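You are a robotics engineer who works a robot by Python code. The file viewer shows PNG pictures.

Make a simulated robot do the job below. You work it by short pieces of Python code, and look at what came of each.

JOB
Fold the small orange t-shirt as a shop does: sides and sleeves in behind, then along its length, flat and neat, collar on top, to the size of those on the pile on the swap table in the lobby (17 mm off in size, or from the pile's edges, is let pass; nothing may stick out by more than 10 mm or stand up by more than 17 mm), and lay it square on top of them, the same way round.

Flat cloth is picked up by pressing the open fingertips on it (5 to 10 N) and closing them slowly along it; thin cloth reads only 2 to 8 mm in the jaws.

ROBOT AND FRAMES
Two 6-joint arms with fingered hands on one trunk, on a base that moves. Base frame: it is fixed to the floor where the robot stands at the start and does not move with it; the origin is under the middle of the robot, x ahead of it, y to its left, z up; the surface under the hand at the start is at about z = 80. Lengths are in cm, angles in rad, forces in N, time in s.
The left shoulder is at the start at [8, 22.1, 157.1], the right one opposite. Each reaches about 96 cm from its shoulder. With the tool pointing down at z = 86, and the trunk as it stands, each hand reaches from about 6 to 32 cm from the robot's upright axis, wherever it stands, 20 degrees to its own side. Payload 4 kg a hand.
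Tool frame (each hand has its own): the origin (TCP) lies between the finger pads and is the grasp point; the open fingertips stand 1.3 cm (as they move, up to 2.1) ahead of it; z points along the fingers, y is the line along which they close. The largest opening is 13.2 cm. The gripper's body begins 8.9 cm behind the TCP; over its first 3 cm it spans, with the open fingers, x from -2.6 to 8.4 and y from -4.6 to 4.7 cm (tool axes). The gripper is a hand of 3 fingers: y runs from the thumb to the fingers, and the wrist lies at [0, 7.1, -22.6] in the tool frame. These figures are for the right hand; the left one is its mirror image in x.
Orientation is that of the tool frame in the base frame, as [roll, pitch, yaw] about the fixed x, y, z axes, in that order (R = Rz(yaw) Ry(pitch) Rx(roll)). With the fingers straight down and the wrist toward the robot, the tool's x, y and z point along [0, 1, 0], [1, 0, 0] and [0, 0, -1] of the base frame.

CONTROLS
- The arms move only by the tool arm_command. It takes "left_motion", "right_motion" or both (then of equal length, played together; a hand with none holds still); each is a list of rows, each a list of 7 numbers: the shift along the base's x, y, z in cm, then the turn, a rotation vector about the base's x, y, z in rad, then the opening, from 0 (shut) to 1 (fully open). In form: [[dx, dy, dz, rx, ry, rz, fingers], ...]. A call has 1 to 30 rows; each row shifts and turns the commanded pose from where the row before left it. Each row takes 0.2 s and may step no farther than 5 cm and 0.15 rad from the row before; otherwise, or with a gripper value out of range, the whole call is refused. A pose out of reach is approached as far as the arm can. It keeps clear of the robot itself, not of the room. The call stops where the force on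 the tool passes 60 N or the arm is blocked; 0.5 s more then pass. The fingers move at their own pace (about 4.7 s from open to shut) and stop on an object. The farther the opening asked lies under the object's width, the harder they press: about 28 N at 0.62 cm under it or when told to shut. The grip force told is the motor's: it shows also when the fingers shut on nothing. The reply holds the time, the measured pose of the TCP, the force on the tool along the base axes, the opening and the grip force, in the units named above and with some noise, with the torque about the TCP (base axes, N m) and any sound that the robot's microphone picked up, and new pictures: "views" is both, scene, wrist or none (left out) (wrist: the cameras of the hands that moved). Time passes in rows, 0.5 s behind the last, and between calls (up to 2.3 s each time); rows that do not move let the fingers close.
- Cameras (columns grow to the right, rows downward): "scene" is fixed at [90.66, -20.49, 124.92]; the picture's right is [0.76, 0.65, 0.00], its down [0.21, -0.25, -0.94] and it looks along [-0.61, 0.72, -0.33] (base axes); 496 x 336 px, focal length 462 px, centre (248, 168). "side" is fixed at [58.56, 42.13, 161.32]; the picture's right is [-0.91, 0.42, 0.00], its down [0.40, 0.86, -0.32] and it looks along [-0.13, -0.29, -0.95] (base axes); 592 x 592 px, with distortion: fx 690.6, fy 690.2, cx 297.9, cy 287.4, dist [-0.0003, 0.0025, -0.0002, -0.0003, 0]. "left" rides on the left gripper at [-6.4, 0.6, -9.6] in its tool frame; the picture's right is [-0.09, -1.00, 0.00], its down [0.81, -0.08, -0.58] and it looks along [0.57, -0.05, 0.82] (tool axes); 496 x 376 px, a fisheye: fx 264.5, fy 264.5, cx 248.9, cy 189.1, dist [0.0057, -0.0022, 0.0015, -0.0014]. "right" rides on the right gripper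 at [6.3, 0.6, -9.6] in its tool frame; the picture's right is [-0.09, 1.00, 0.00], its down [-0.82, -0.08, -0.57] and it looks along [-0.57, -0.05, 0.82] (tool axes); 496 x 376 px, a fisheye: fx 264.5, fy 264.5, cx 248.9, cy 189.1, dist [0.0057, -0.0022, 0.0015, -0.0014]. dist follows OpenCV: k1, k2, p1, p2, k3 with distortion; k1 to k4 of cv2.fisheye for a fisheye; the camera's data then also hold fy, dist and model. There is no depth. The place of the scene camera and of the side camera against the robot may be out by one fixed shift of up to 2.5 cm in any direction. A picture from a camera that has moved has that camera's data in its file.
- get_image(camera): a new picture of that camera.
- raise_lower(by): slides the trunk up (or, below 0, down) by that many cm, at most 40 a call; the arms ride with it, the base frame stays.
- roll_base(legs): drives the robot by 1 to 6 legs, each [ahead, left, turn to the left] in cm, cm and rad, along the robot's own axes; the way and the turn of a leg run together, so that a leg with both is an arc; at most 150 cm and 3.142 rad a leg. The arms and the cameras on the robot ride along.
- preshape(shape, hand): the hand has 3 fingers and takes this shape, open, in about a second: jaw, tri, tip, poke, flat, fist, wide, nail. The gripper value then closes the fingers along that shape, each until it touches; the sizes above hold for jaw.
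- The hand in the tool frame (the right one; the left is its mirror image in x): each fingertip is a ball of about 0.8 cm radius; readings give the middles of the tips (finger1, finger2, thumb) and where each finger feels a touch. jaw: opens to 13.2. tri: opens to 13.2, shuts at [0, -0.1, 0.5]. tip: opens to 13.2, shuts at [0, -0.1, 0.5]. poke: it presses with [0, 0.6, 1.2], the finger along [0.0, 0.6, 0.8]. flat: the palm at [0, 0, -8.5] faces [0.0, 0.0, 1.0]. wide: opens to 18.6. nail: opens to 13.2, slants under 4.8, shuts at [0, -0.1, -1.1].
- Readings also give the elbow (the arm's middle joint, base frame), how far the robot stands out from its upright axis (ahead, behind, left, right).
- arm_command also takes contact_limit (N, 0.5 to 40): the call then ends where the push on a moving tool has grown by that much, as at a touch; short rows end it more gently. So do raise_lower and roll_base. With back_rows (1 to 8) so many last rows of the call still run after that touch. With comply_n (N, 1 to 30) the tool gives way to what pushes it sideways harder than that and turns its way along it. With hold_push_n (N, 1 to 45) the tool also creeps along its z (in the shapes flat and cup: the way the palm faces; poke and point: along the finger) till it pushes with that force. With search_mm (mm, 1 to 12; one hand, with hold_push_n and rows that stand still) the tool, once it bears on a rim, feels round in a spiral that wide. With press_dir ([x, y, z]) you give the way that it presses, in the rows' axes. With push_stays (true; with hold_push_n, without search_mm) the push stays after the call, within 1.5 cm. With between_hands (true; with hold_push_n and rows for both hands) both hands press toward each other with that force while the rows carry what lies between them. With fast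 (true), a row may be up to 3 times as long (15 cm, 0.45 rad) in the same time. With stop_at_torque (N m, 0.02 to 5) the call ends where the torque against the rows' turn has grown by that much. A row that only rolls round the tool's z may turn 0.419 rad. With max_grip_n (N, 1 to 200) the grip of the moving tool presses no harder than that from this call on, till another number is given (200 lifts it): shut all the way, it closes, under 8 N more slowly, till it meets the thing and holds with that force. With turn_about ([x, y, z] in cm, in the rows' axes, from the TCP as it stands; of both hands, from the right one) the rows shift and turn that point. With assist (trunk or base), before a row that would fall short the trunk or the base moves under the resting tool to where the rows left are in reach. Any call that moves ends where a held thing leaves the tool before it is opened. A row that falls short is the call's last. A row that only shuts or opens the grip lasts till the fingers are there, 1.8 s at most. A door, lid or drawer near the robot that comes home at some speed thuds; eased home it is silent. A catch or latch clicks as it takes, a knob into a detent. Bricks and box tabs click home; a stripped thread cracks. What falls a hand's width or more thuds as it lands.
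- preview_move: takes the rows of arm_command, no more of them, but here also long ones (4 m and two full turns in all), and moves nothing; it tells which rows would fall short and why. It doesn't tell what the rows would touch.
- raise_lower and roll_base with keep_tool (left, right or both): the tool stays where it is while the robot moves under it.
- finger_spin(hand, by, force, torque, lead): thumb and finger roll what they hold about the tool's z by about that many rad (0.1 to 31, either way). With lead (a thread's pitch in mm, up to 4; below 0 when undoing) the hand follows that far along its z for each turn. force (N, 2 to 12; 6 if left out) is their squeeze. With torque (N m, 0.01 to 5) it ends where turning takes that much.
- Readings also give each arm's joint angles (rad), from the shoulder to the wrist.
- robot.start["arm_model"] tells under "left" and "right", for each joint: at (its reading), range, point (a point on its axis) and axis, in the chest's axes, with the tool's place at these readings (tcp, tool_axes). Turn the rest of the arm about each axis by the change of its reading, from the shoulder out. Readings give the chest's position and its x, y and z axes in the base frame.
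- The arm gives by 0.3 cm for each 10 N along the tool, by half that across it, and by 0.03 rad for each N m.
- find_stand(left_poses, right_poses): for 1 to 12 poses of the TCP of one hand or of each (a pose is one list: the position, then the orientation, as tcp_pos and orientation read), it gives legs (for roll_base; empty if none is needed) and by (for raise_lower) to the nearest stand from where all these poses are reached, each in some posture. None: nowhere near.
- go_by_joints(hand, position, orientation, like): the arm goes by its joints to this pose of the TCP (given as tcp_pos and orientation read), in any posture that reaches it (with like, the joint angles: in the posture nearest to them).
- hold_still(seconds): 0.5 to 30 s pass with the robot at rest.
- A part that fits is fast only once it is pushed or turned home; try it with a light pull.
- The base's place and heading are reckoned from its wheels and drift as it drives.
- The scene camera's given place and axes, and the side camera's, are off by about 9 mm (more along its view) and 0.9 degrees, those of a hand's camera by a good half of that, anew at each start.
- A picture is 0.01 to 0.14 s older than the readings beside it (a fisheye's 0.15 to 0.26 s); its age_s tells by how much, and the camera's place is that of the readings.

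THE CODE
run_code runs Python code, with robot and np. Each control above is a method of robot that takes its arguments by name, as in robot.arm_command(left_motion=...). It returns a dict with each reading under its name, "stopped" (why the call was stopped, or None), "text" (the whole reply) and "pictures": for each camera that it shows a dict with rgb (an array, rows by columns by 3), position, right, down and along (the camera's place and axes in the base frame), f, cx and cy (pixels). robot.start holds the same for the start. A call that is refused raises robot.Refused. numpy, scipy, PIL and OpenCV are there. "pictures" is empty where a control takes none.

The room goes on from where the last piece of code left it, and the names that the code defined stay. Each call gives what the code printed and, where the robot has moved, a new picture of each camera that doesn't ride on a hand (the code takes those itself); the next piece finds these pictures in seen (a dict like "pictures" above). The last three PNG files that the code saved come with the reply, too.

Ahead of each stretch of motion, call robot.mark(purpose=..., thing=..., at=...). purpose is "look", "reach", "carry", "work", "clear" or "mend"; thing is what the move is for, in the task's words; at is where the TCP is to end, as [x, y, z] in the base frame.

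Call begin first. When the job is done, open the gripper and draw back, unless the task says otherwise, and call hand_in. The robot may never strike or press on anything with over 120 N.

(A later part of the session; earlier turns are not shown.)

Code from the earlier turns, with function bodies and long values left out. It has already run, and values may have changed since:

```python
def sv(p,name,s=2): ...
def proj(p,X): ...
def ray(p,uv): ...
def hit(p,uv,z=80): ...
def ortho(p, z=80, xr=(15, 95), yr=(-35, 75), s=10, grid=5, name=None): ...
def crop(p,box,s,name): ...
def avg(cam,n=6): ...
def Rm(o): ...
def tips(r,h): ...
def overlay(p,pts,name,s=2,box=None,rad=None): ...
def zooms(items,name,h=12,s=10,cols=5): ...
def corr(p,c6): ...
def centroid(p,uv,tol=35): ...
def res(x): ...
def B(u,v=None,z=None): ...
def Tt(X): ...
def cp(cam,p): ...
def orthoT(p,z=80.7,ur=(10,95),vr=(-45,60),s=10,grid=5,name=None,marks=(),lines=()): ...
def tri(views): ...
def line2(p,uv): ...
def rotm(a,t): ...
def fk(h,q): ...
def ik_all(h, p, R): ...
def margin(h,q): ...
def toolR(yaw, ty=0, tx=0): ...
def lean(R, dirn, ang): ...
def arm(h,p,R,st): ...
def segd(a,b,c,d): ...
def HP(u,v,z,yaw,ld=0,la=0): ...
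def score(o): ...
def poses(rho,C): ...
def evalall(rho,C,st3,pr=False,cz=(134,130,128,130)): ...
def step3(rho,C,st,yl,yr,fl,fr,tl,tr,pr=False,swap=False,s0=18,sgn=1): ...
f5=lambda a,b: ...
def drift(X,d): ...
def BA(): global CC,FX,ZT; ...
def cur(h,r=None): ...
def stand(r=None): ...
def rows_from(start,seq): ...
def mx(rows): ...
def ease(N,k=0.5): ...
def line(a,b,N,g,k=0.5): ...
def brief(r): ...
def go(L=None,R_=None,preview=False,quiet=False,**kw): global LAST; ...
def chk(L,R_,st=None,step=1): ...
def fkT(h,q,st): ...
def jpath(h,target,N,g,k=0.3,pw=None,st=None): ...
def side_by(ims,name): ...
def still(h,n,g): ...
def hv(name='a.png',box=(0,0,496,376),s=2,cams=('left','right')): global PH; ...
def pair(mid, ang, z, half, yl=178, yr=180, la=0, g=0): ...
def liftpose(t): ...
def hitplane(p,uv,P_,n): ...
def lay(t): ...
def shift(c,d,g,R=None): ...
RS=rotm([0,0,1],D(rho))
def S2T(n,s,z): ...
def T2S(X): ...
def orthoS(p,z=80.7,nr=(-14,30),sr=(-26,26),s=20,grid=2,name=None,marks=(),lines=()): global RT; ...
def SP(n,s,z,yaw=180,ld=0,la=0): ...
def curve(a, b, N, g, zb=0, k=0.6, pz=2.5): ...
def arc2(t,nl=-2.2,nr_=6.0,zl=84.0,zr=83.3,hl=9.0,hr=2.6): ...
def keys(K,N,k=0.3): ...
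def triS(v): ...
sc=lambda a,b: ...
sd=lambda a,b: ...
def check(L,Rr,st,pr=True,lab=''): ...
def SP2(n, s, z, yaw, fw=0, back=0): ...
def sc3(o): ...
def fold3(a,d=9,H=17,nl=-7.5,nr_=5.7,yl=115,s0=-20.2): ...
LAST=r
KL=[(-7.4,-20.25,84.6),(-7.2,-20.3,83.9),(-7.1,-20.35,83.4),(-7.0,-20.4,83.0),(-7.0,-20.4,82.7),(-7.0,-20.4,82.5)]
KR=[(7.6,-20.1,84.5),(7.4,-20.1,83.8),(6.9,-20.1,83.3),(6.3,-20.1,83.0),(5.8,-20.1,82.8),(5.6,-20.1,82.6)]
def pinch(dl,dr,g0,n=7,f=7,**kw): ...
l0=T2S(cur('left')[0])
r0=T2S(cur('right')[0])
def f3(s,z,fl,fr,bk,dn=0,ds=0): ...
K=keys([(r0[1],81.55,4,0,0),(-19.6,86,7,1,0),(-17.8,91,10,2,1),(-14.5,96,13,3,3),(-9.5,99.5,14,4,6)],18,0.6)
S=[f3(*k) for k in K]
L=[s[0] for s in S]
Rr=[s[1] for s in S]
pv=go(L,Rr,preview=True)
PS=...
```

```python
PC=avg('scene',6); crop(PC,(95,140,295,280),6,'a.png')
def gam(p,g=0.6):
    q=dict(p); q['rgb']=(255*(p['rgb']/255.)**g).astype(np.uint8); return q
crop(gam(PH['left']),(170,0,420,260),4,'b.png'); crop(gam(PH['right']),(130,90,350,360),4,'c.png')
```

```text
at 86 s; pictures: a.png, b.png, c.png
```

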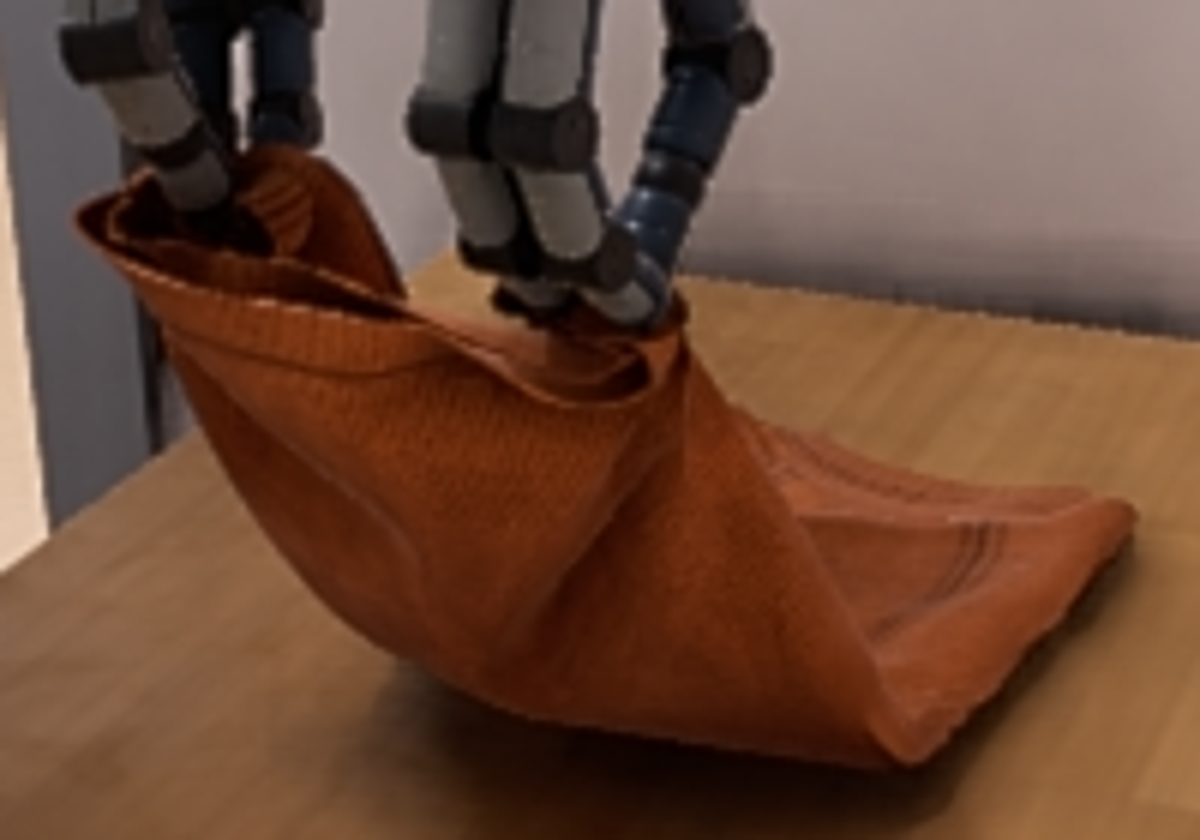

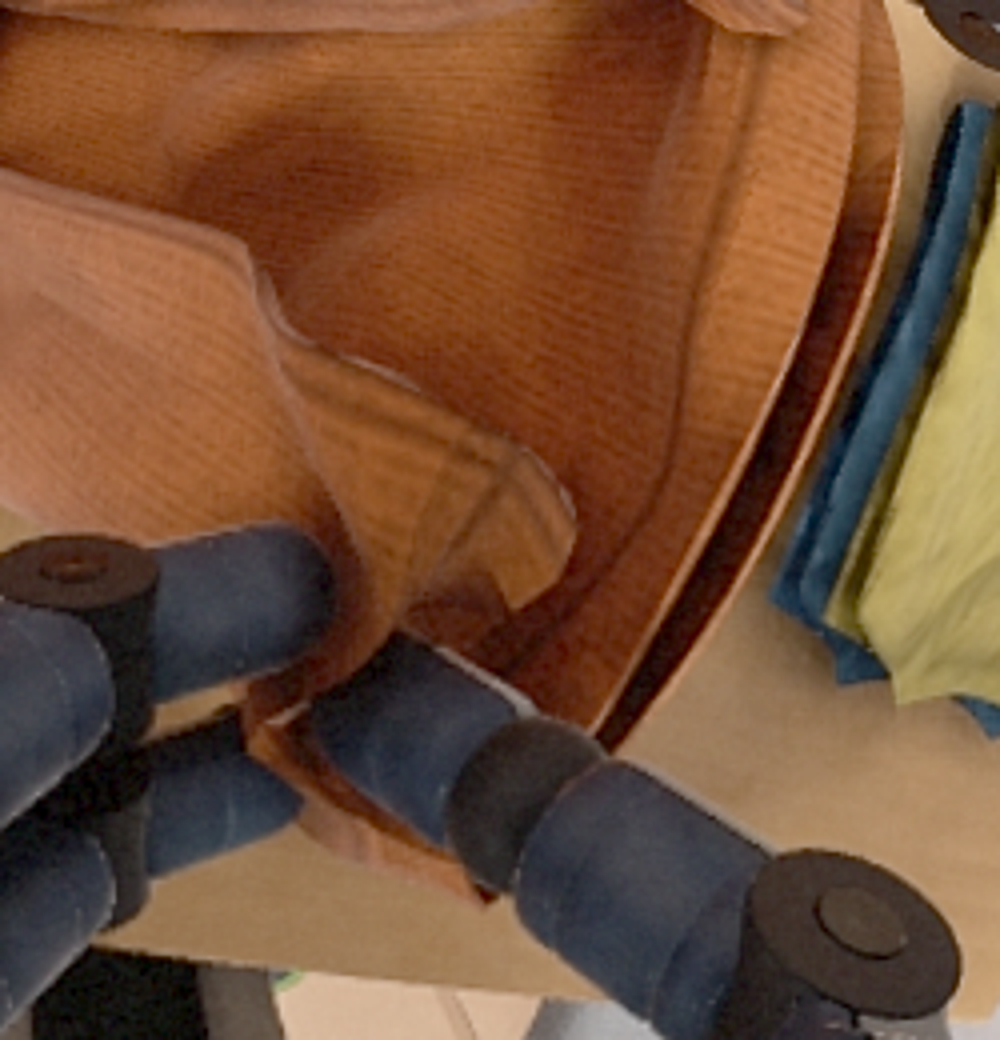

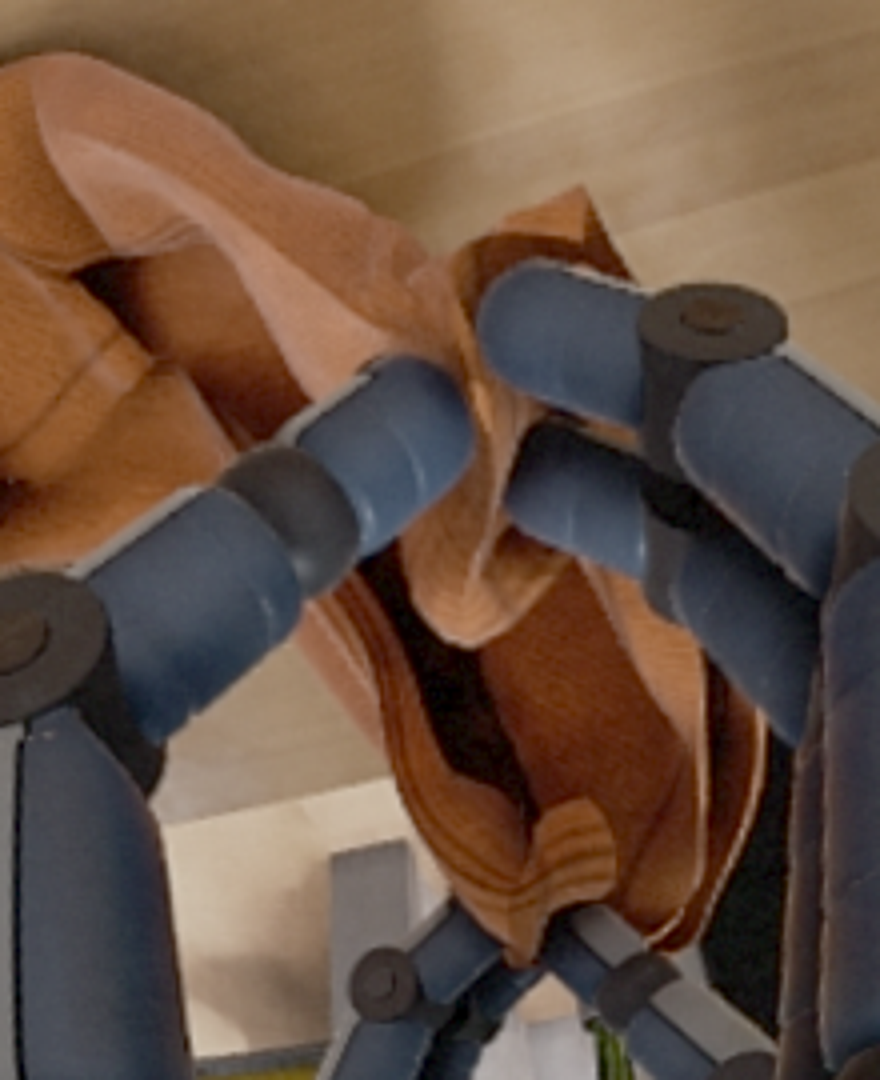

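```python
K=keys([(-9.5,99.2,14,4,6,0),(-3,100.2,15,4,8,-0.15),(4,98.8,15,3,9,-0.35),(9.5,95.2,14,2,9,-0.55),(12.6,91,12,1,8,-0.7)],16,0.6)
S=[f3(*k) for k in K]; L=[s[0] for s in S]; Rr=[s[1] for s in S]
chk(L,Rr); pv=go(L,Rr,preview=True)
if 'every row' in pv['text']:
    go(L,Rr); hv(); PS=avg('side',3); orthoS(cp('side',PS),z=81,name='b.png')
    PC=avg('scene',6); crop(PC,(130,150,330,290),5,'c.png')
```

```text
marg [0.08 0.27] ext [-25.8  -5.5] arms/wall/tab [ 1.7  5.3 15.8]
{'left_motion': (np.float64(2.41), np.float64(0.013)), 'right_motion': (np.float64(2.41), np.float64(0.015))}
every row is in reach
left fingertips at the last pose, as now bent (base frame): [[29.2, 43.6, 90.7], [27.3, 42.3, 90.4], [29.0, 41.8, 91.1]]
right fingertips at the last pose, as now bent (base frame): [[42.3, 44.0, 90.8], [39.9, 43.6, 90.7], [40.8, 45.6, 90.7]]
t=90.0 stopped=None
 left: [42.08 28.99 91.06] yaw 101 z [ 0.18 -0.18 -0.97] F [-2.6 -1.1 -1.3] gap 0.78 grip 14.1 tips [[-1.14, 0.86, 0.24], [1.25, 0.9, 0.31], [0.0, -0.65, 0.13]]
 right: [54.42 26.89 91.01] yaw -102 z [-0.01 -0.14 -0.99] F [-0.5 -0.7 -0.1] gap 0.94 grip 14.4 tips [[1.2, 0.94, 0.36], [-1.16, 0.88, 0.42], [-0.03, -0.94, 0.2]]
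 chest z 140.05
 left joints allow a turn about the tool's z of: [0.0, -1.396]
 right joints allow a turn about the tool's z of: [0.349, -1.047]
at 91 s; pictures: scene, side, a.png, b.png, c.png
```

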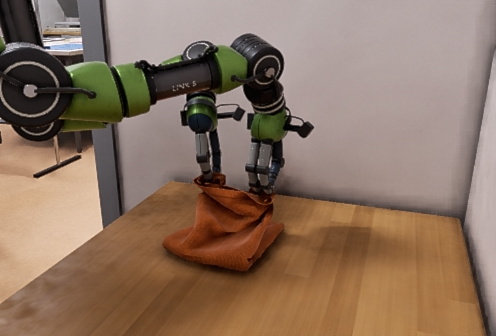

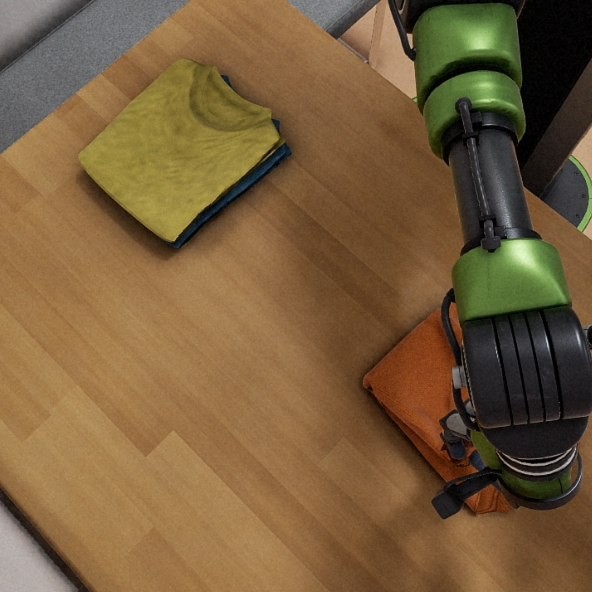

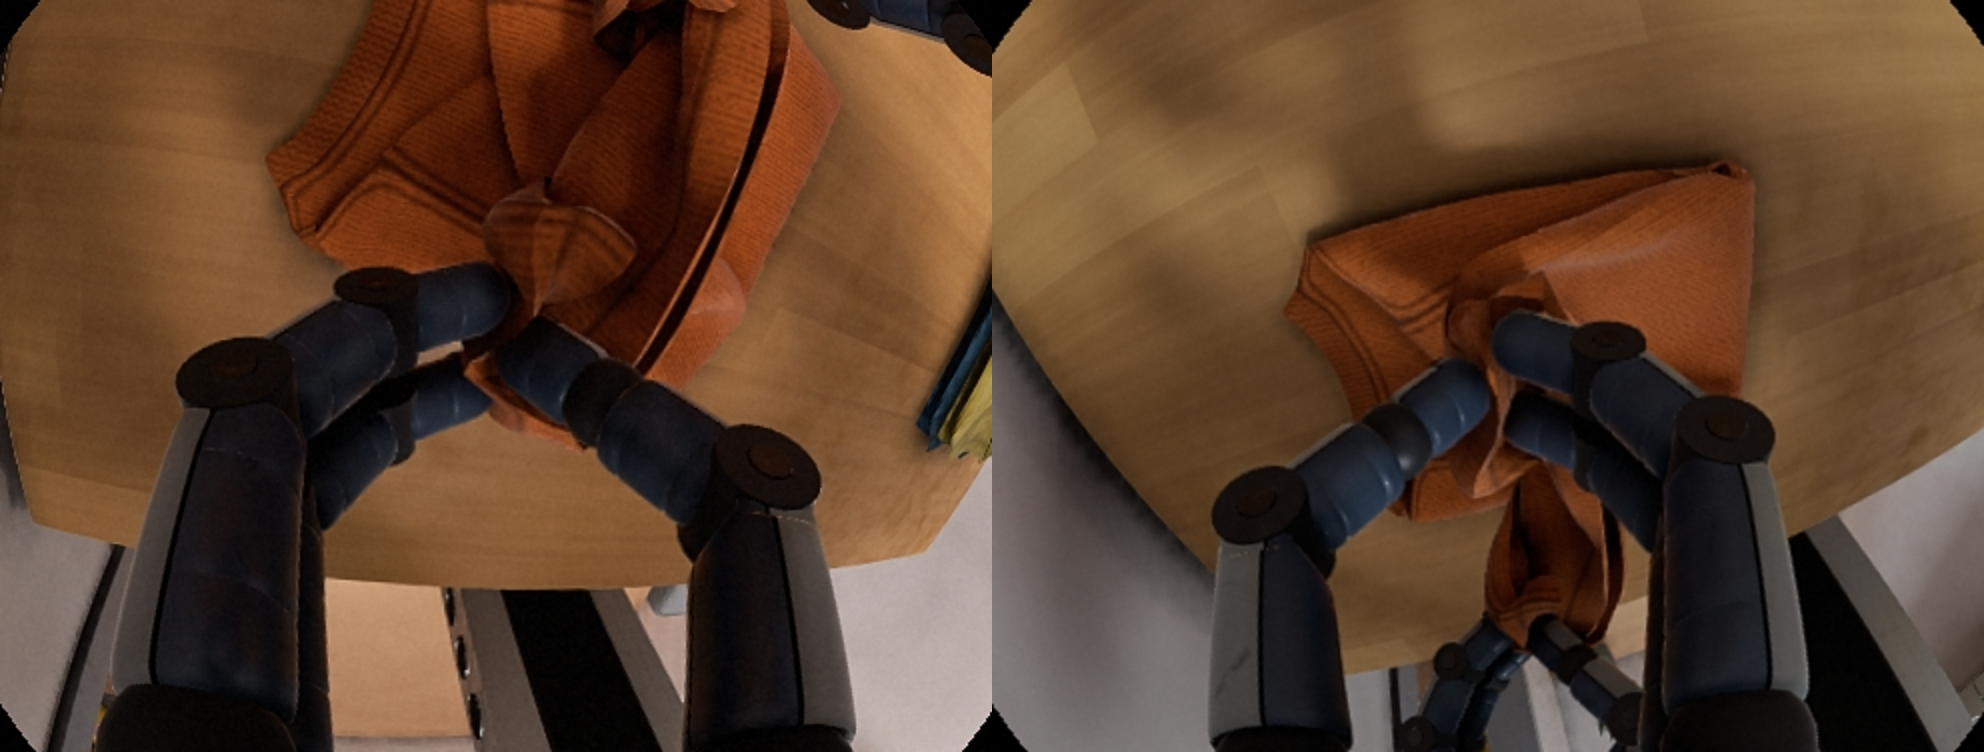

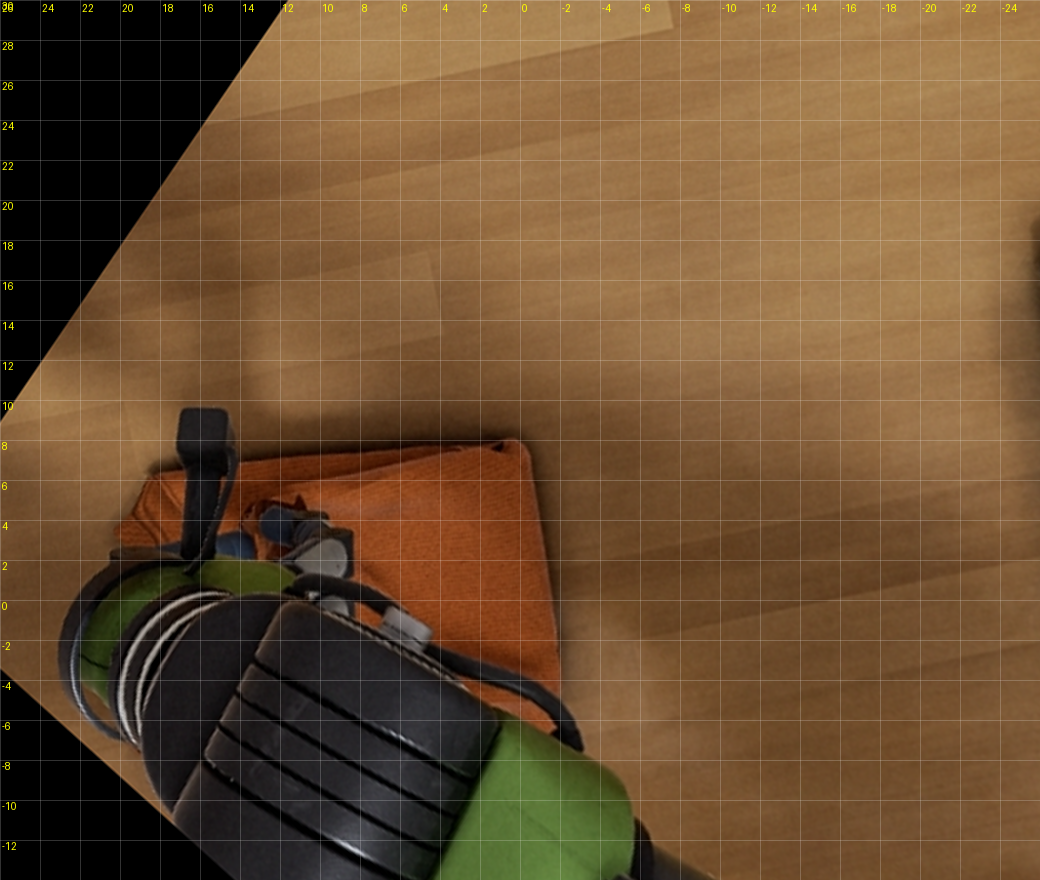

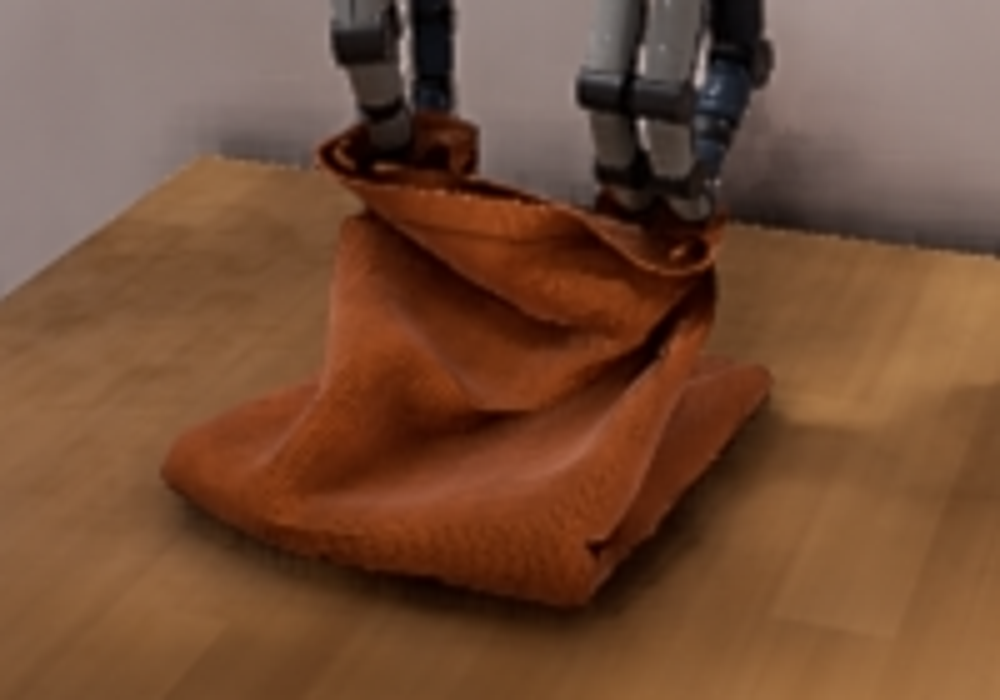

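```python
pc=cp('scene',PC); sc=lambda a,b:(130+a/5-.5,150+b/5-.5)
for nm,uv,zs in [('near corner',sc(162,470),(81,81.5,82)),('far corner bottom',sc(585,605),(80.2,80.6)),('far corner top',sc(600,540),(82,82.5,83)),('mid bottom',sc(400,572),(80.3,80.8))]:
    print(nm,[T2S(Tt(hit(pc,uv,z))).round(1) for z in zs])
side_by([orthoS(cp('left',PH['left']),z=81.3,nr=(-13,11),sr=(-6,24),s=24,grid=1),orthoS(cp('right',PH['right']),z=81.3,nr=(-13,11),sr=(-6,24),s=24,grid=1)],'a.png')
orthoS(pc,z=81.2,nr=(-14,12),sr=(-6,24),s=24,grid=1,name='b.png')
```

```text
near corner [array([-10.1,  -0. ,  81. ]), array([-9.4, -0.7, 81.5]), array([-8.8, -1.4, 82. ])]
far corner bottom [array([ 7.5,  1.1, 80.2]), array([ 7.9,  0.5, 80.6])]
far corner top [array([ 7.3,  2.4, 82. ]), array([ 7.8,  1.7, 82.5]), array([ 8.2,  0.9, 83. ])]
mid bottom [array([ 1. , -0.5, 80.3]), array([ 1.5, -1.2, 80.8])]
at 91 s; pictures: a.png, b.png
```

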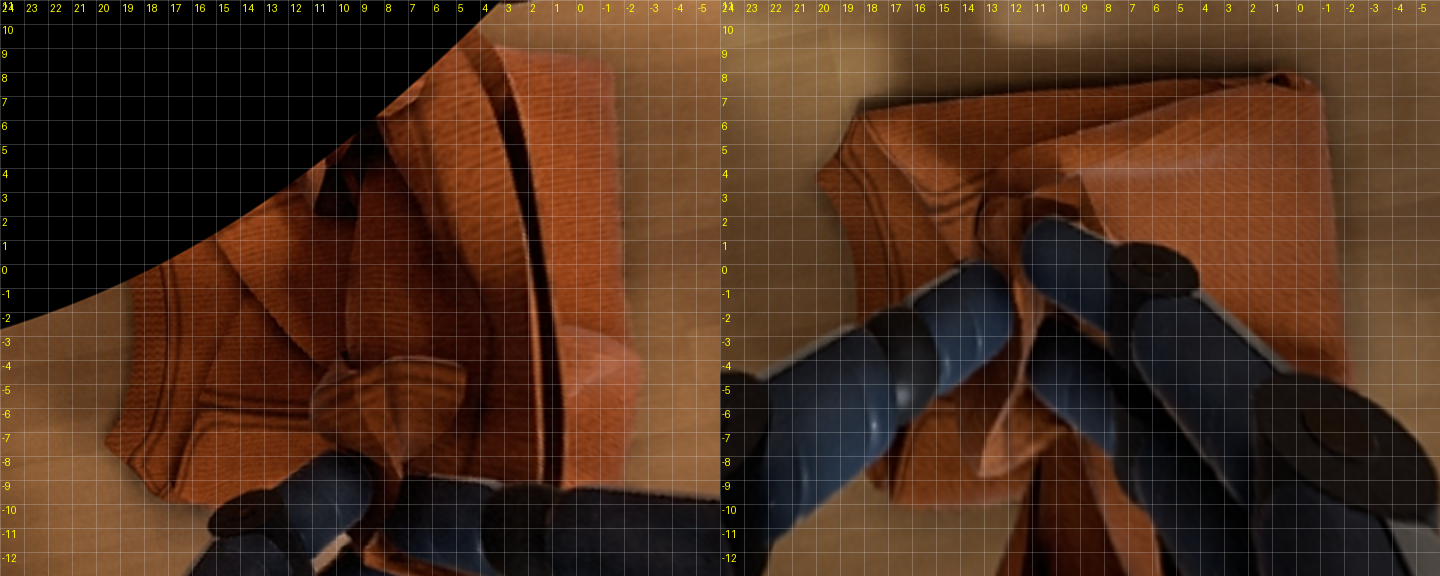

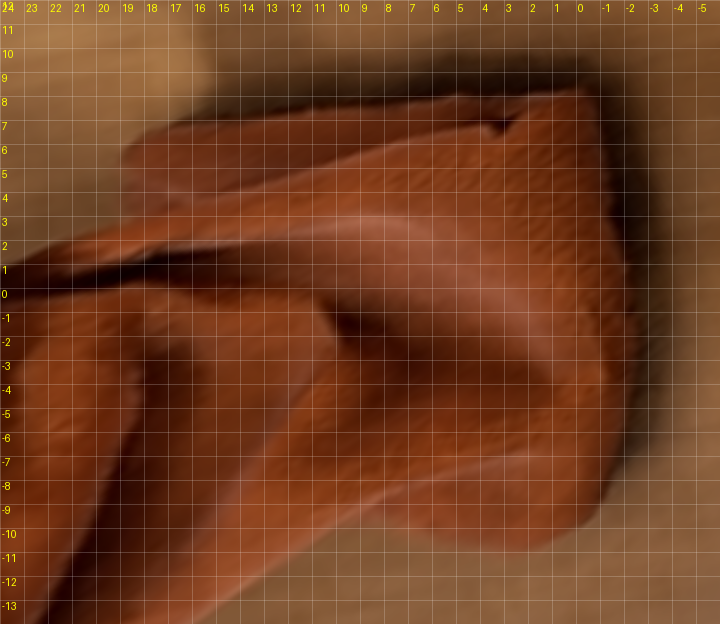

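```python
robot.mark(purpose='mend',thing='orange t-shirt: shift the length fold 1 cm toward the hem',at=list(B(S2T(4.9,12,89))))
K=keys([(12.6,91,12,1,8,-0.7),(7,95.5,14,2,8,-0.6),(0,97.5,15,3,7,-0.4),(-6.5,96.5,14,3,5,-0.2),(-10.5,93.3,13,3,3,-0.1)],14,0.6)
S=[f3(*k) for k in K]; L=[s[0] for s in S]; Rr=[s[1] for s in S]
chk(L,Rr); pv=go(L,Rr,preview=True)
if 'every row' in pv['text']:
    go(L,Rr); hv(); PS=avg('side',3); orthoS(cp('side',PS),z=81,name='b.png')
    PC=avg('scene',6); crop(PC,(100,165,300,305),5,'c.png')
```

```text
marg [0.09 0.38] ext [-26.8  -6.6] arms/wall/tab [ 1.7  6.  15.8]
{'left_motion': (np.float64(2.79), np.float64(0.016)), 'right_motion': (np.float64(2.79), np.float64(0.014))}
every row is in reach
left fingertips at the last pose, as now bent (base frame): [[33.6, 21.0, 93.1], [31.6, 19.8, 92.6], [33.3, 19.1, 93.2]]
right fingertips at the last pose, as now bent (base frame): [[46.7, 21.3, 93.0], [44.3, 20.9, 92.9], [45.2, 22.9, 93.0]]
t=94.9 stopped=None
 left: [37.82  6.32 93.24] yaw 101 z [ 0.21 -0.1  -0.97] F [-2.7 -0.2 -1.4] gap 0.78 grip 14.2 tips [[-1.14, 0.86, 0.24], [1.25, 0.9, 0.31], [0.0, -0.65, 0.13]]
 right: [50.18  4.01 93.28] yaw -102 z [ 0.04 -0.07 -1.  ] F [-0.2  0.2  0.1] gap 0.73 grip 14.3 tips [[1.2, 0.94, 0.36], [-1.16, 0.88, 0.42], [-0.03, -0.94, 0.2]]
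 chest z 140.05
 left joints allow a turn about the tool's z of: [0.698, -0.698]
 right joints allow a turn about the tool's z of: [0.524, -0.698]
at 95 s; pictures: scene, side, a.png, b.png, c.png
```

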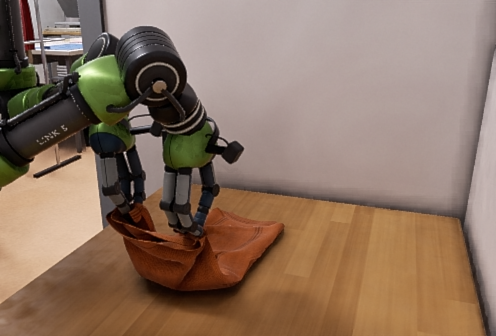

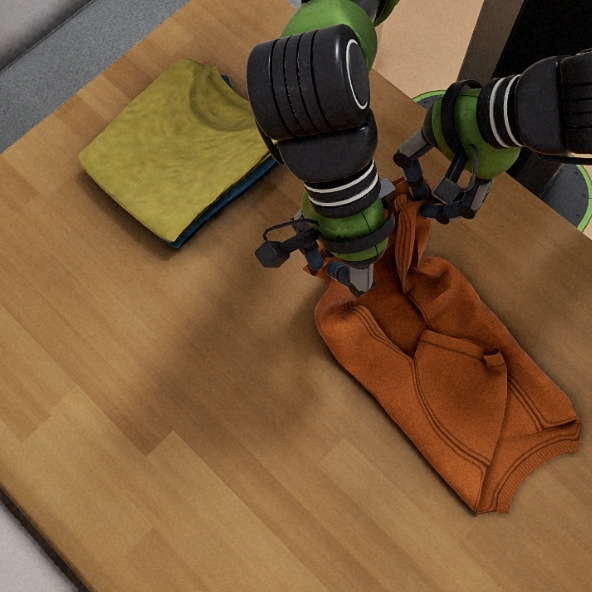

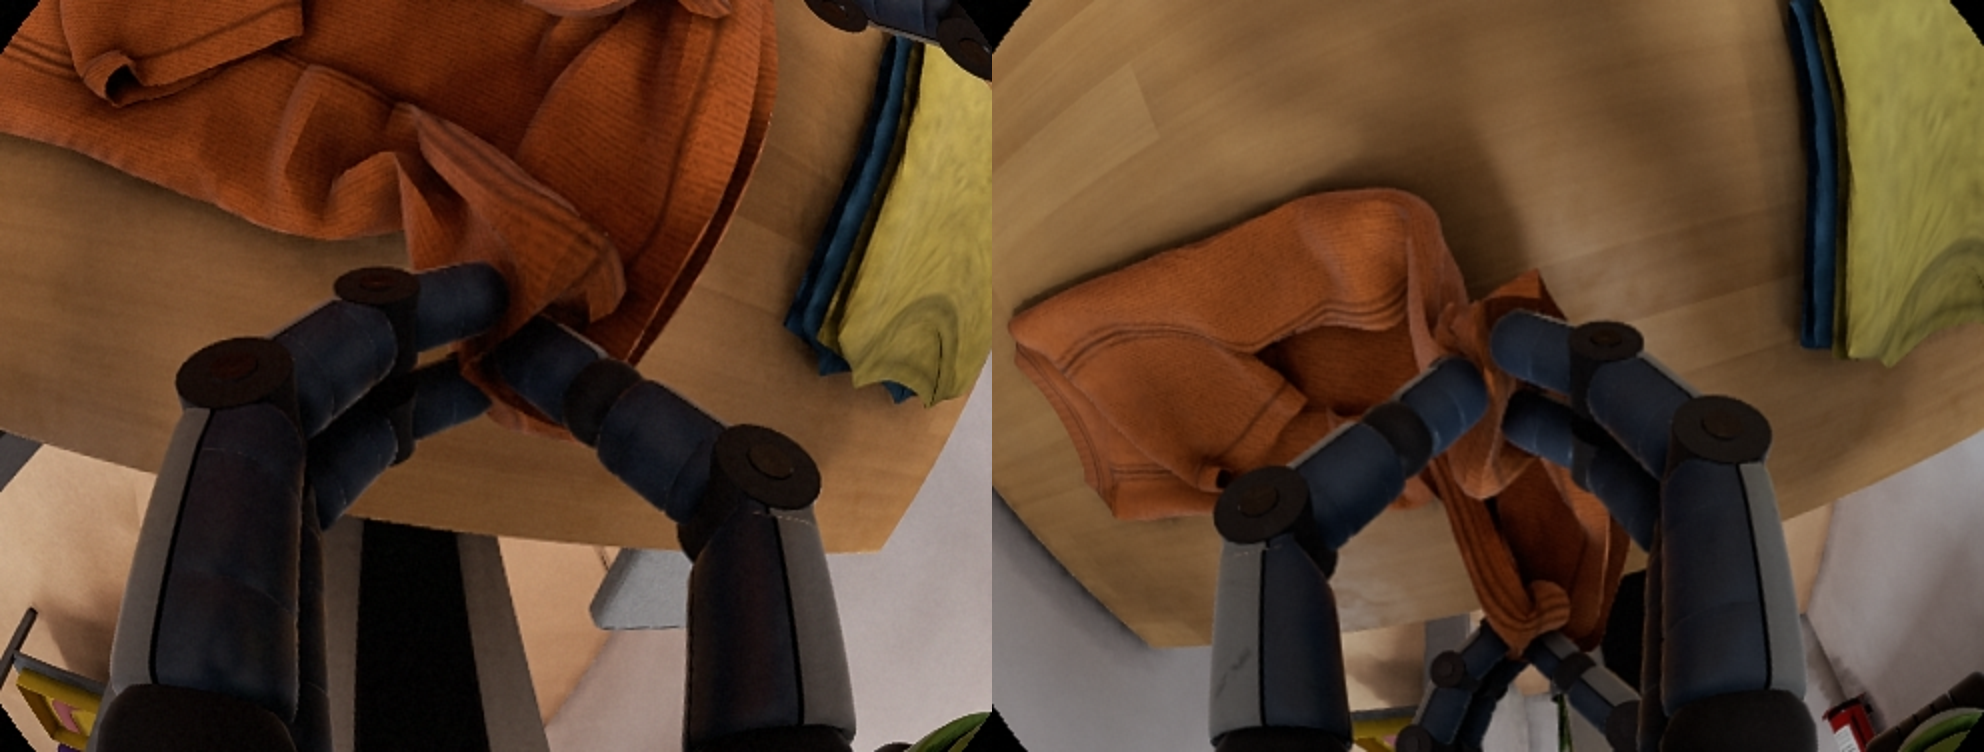

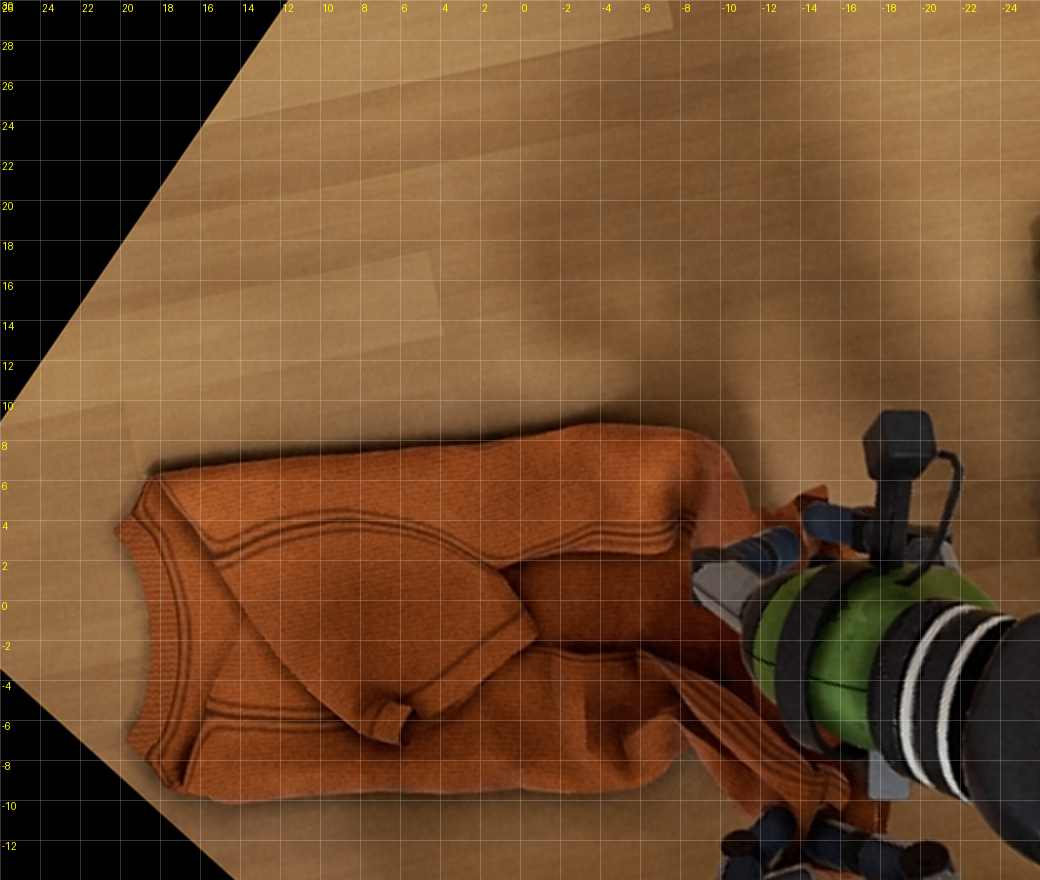

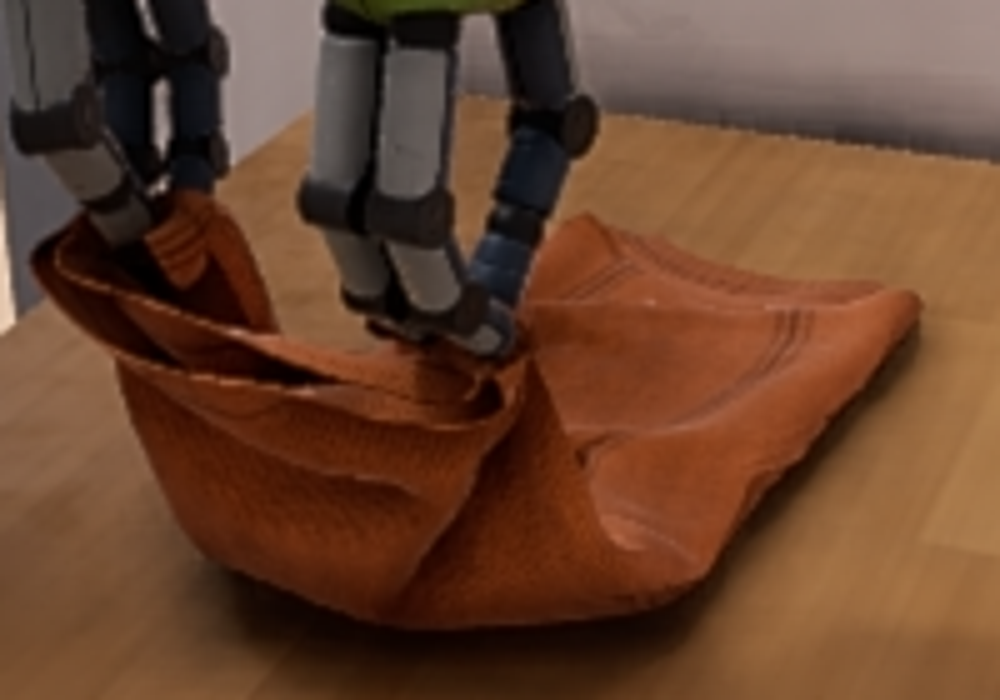

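```python
robot.mark(purpose='mend',thing='orange t-shirt: lay the hem back to grip all its layers',at=list(B(S2T(5.6,-20.9,82.2))))
K=keys([(-10.5,93.3,13,3,3,-0.1),(-14.5,92,11,2,2,0),(-17.8,88.5,8,1,1,0),(-19.9,85,5,0,0,0),(-20.9,82.3,3,0,0,0)],12,0.6)
S=[f3(*k) for k in K]; L=[s[0] for s in S]; Rr=[s[1] for s in S]
# open while the outer tips brush the pinched ends outward, then rise a little
for s_,z_,g in [(-20.9,82.3,0.2),(-21.0,82.3,0.2),(-21.2,82.3,0.2),(-21.4,82.3,0.2),(-21.6,82.4,0.2),(-21.7,83.0,0.2),(-21.7,84.0,0.2),(-21.7,84.8,0.2)]:
    a,b=f3(s_,z_,3,0,0,0); L.append(a[:2]+(g,)); Rr.append(b[:2]+(g,))
chk(L,Rr); pv=go(L,Rr,preview=True)
if 'every row' in pv['text']:
    go(L,Rr); hv(); PS=avg('side',3); orthoS(cp('side',PS),z=81,name='b.png')
    tl=[T2S(Tt(t))[:2] for t in tips(LAST,'left')]; tr=[T2S(Tt(t))[:2] for t in tips(LAST,'right')]; print(np.round(tl,1),np.round(tr,1))
    side_by([orthoS(cp('left',PH['left']),z=80.8,nr=(-13,12),sr=(-28,-10),s=30,grid=1,marks=tl),orthoS(cp('right',PH['right']),z=80.8,nr=(-13,12),sr=(-28,-10),s=30,grid=1,marks=tr)],'c.png')
```

```text
marg [0.33 0.42] ext [-22.5 -21. ] arms/wall/tab [ 0.5 19.8 10.4]
{'left_motion': (np.float64(2.18), np.float64(0.026)), 'right_motion': (np.float64(2.18), np.float64(0.014))}
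every row is in reach
left fingertips at the last pose, as now bent (base frame): [[35.5, 10.0, 84.6], [33.5, 8.8, 84.4], [35.3, 8.1, 84.7]]
right fingertips at the last pose, as now bent (base frame): [[48.6, 10.3, 84.4], [46.2, 9.9, 84.4], [47.1, 11.9, 84.6]]
t=100.0 stopped=None
 left: [35.64 -4.63 84.82] yaw 101 z [ 0.05 -0.01 -1.  ] F [-2.1 -0.9 -1.3] gap 2.62 grip 0.2 tips [[-1.12, 2.11, 0.5], [1.19, 2.09, 0.46], [-0.01, -2.23, 0.44]]
 right: [48.01 -6.9  84.8 ] yaw -102 z [ 0.    0.01 -1.  ] F [-0.1  0.1 -0.4] gap 2.6 grip 0.1 tips [[1.23, 2.11, 0.51], [-1.19, 2.11, 0.47], [0.06, -2.19, 0.35]]
 chest z 140.05
 left joints allow a turn about the tool's z of: [1.222, -0.524]
 right joints allow a turn about the tool's z of: [0.873, -0.698]
[[ -6.7 -19.7]
 [ -8.8 -20.6]
 [ -6.  -24.1]] [[  6.9 -23.8]
 [  4.5 -23.8]
 [  5.7 -19.5]]
at 100 s; pictures: scene, side, a.png, b.png, c.png
```

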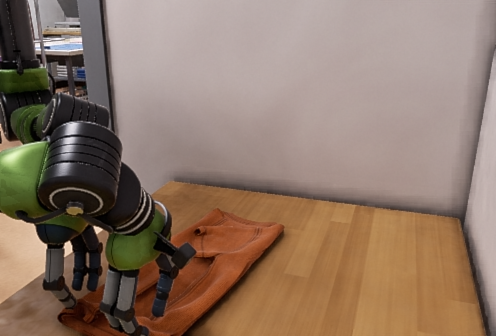

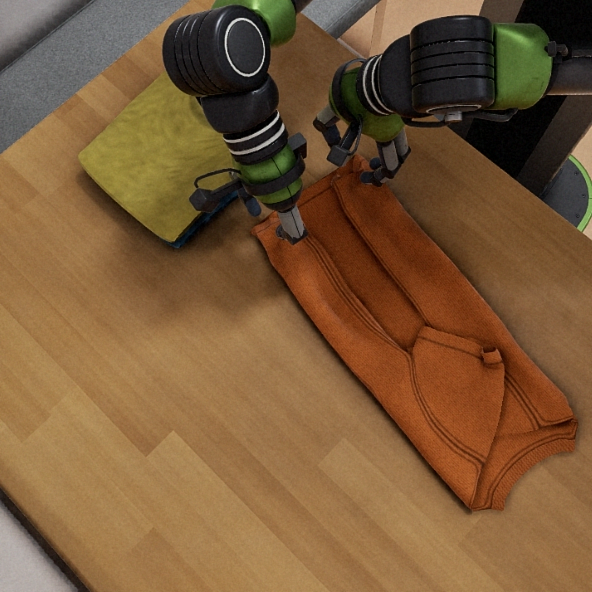

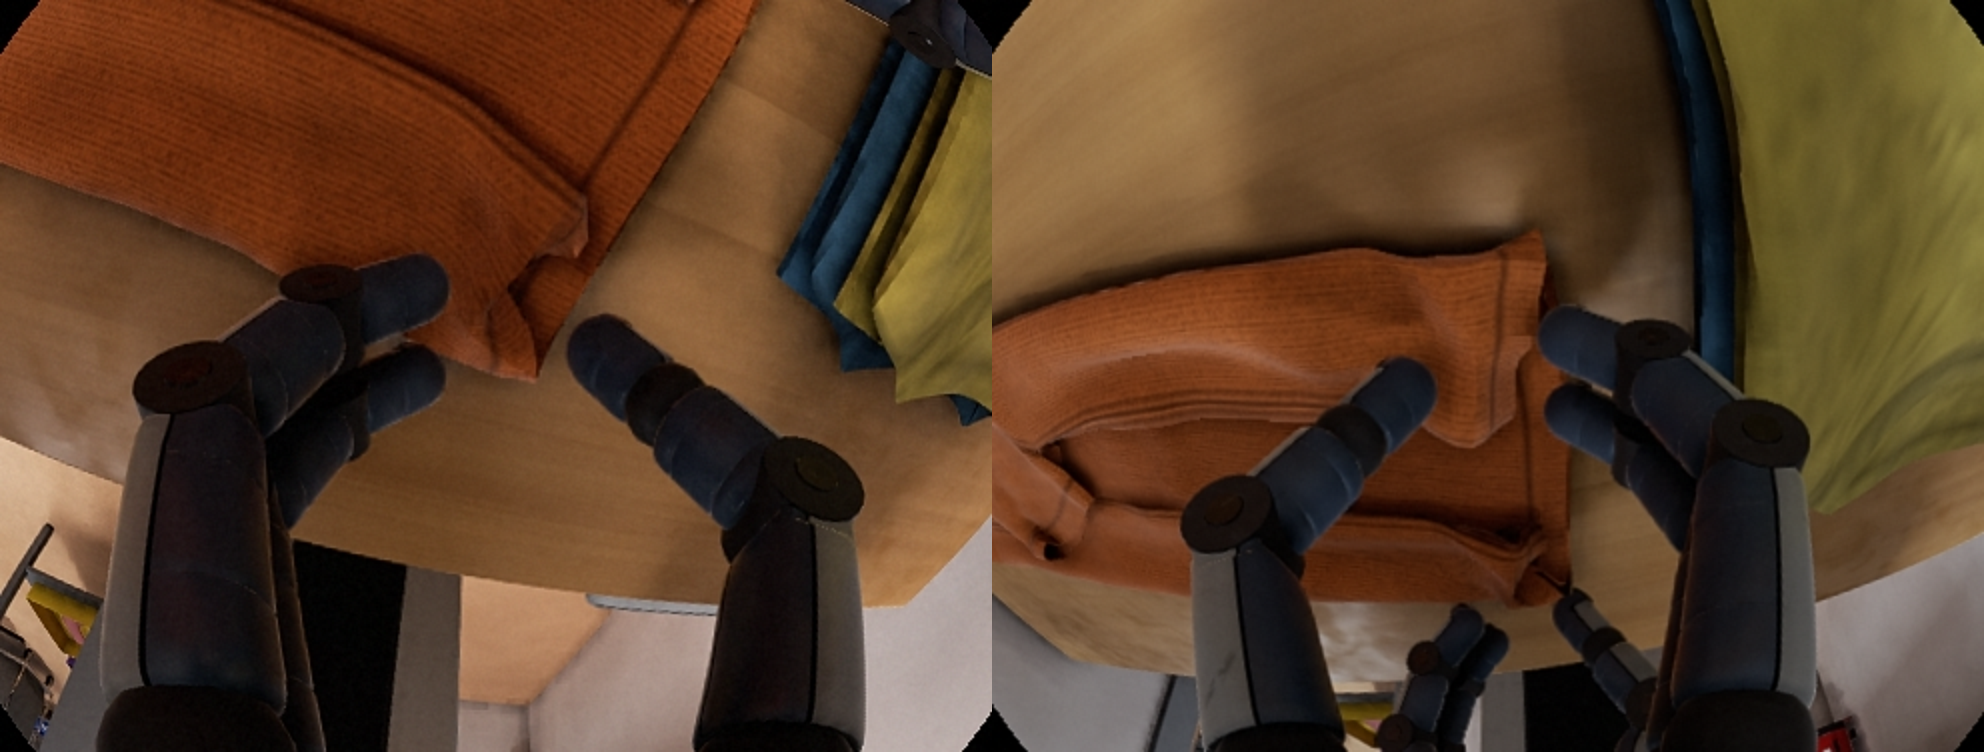

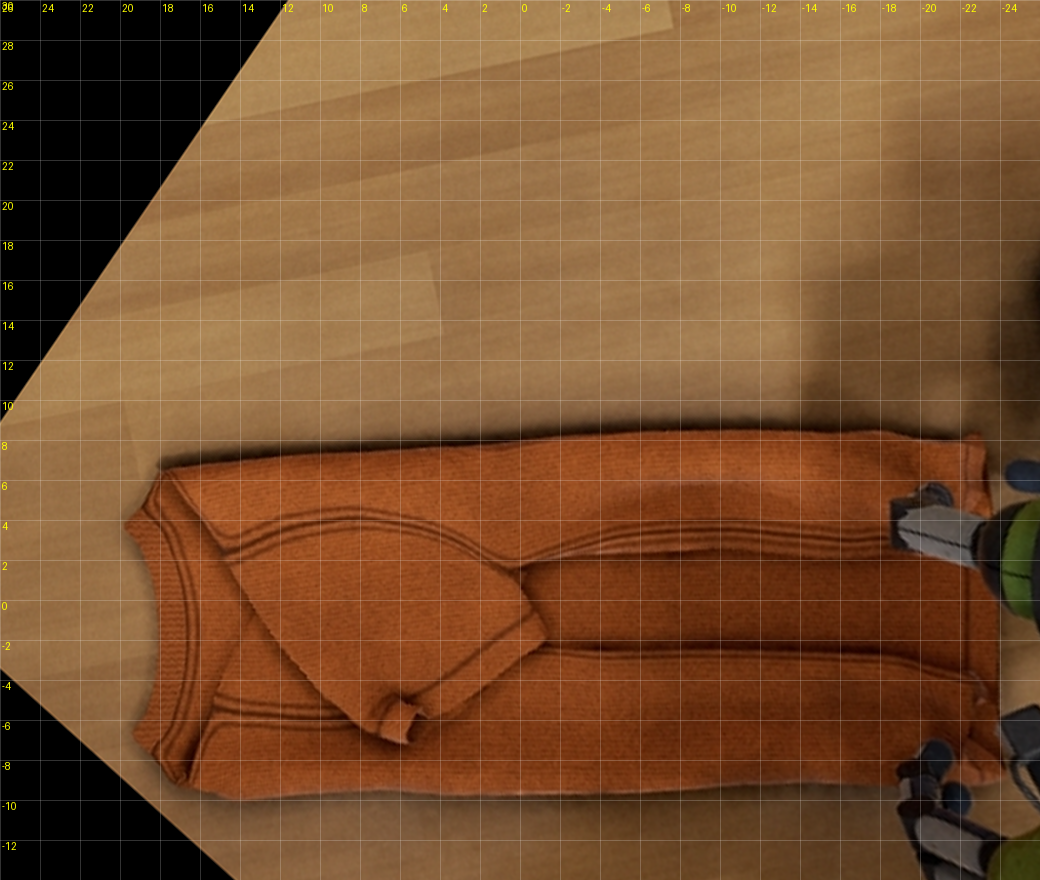

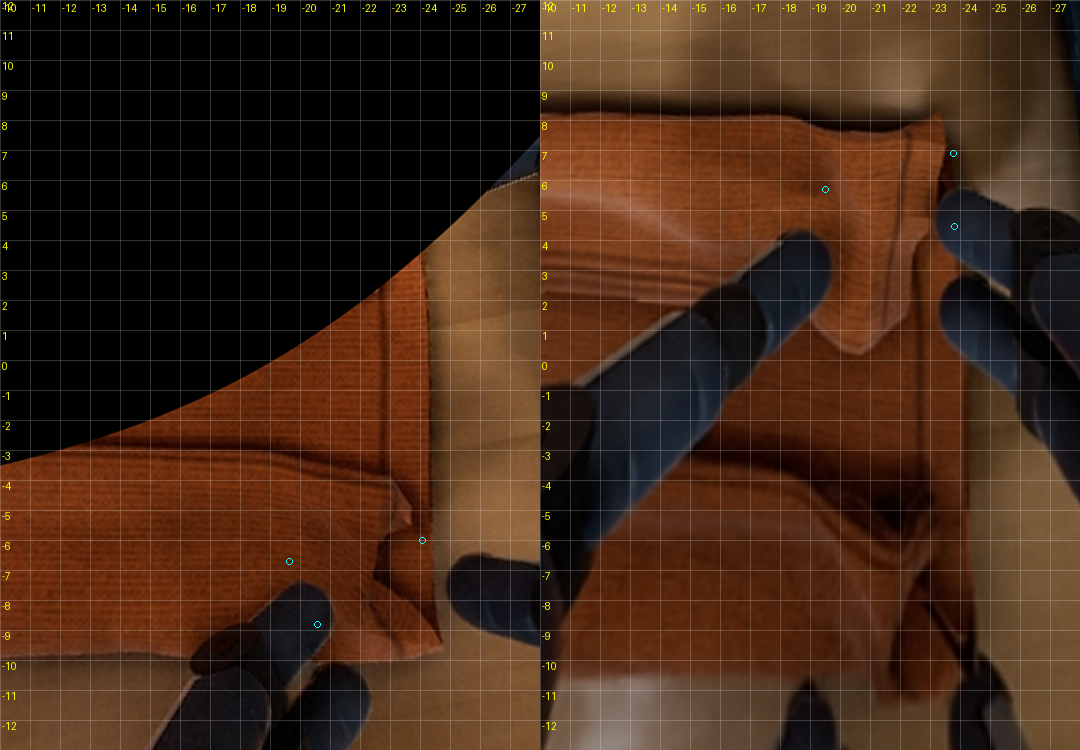

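```python
robot.mark(purpose='reach',thing='orange t-shirt, both hem corners, all layers',at=list(B(S2T(5.8,-22.2,81.6))))
L=line(cur('left'),SP2(-7.2,-22.8,82.2,111,2,-6),5,0.2); Rr=line(cur('right'),SP2(5.8,-22.2,82.2,-90,0,-3.5),5,0.2)
chk(L,Rr); t0={h:np.array(LAST[h+'_wrist_torque']) for h in['left','right']}
go(L,Rr,quiet=True)
go(still('left',6,0.2),still('right',6,0.2),hold_push_n=7)
for h in t0: print(h,'torque n,s,z',(RS.T@Tt(np.array(LAST[h+'_wrist_torque'])-t0[h])).round(3),np.round([T2S(Tt(t)) for t in tips(LAST,h)],2))
hv(box=(110,60,390,300),s=3)
```

```text
marg [0.63 0.5 ] ext [-21.7 -21.2] arms/wall/tab [ 0.3 21.2 10.2]
t=103.6 stopped=None
 left: [35.31 -5.4  81.64] yaw 99 z [ 0.06  0.08 -0.99] F [-3.9 -1.3  8.6] gap 2.65 grip 0.1 tips [[-1.12, 2.11, 0.5], [1.19, 2.09, 0.46], [-0.01, -2.23, 0.44]]
 right: [48.05 -7.37 81.56] yaw -102 z [ 0.01  0.06 -1.  ] F [-1.1 -0.4  5.9] gap 2.65 grip 0.1 tips [[1.23, 2.11, 0.51], [-1.19, 2.11, 0.47], [0.06, -2.19, 0.35]]
 chest z 140.06
 left_mean force: [-2.37, -2.13, 4.97]
 left_touch: [-, -, [0.52, -2.29, 1.39]]
 right_mean force: [-0.78, -0.19, 3.66]
 left joints allow a turn about the tool's z of: [1.222, -0.524]
 right joints allow a turn about the tool's z of: [0.873, -0.873]
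left torque n,s,z [-0.132  0.001 -0.02 ] [[ -6.78 -20.47  81.38]
 [ -8.93 -21.3   81.25]
 [ -6.27 -24.91  81.04]]
right torque n,s,z [ 0.161 -0.006  0.04 ] [[  7.01 -24.23  80.92]
 [  4.59 -24.23  80.96]
 [  5.85 -19.95  81.35]]
at 104 s; pictures: scene, side, a.png
```

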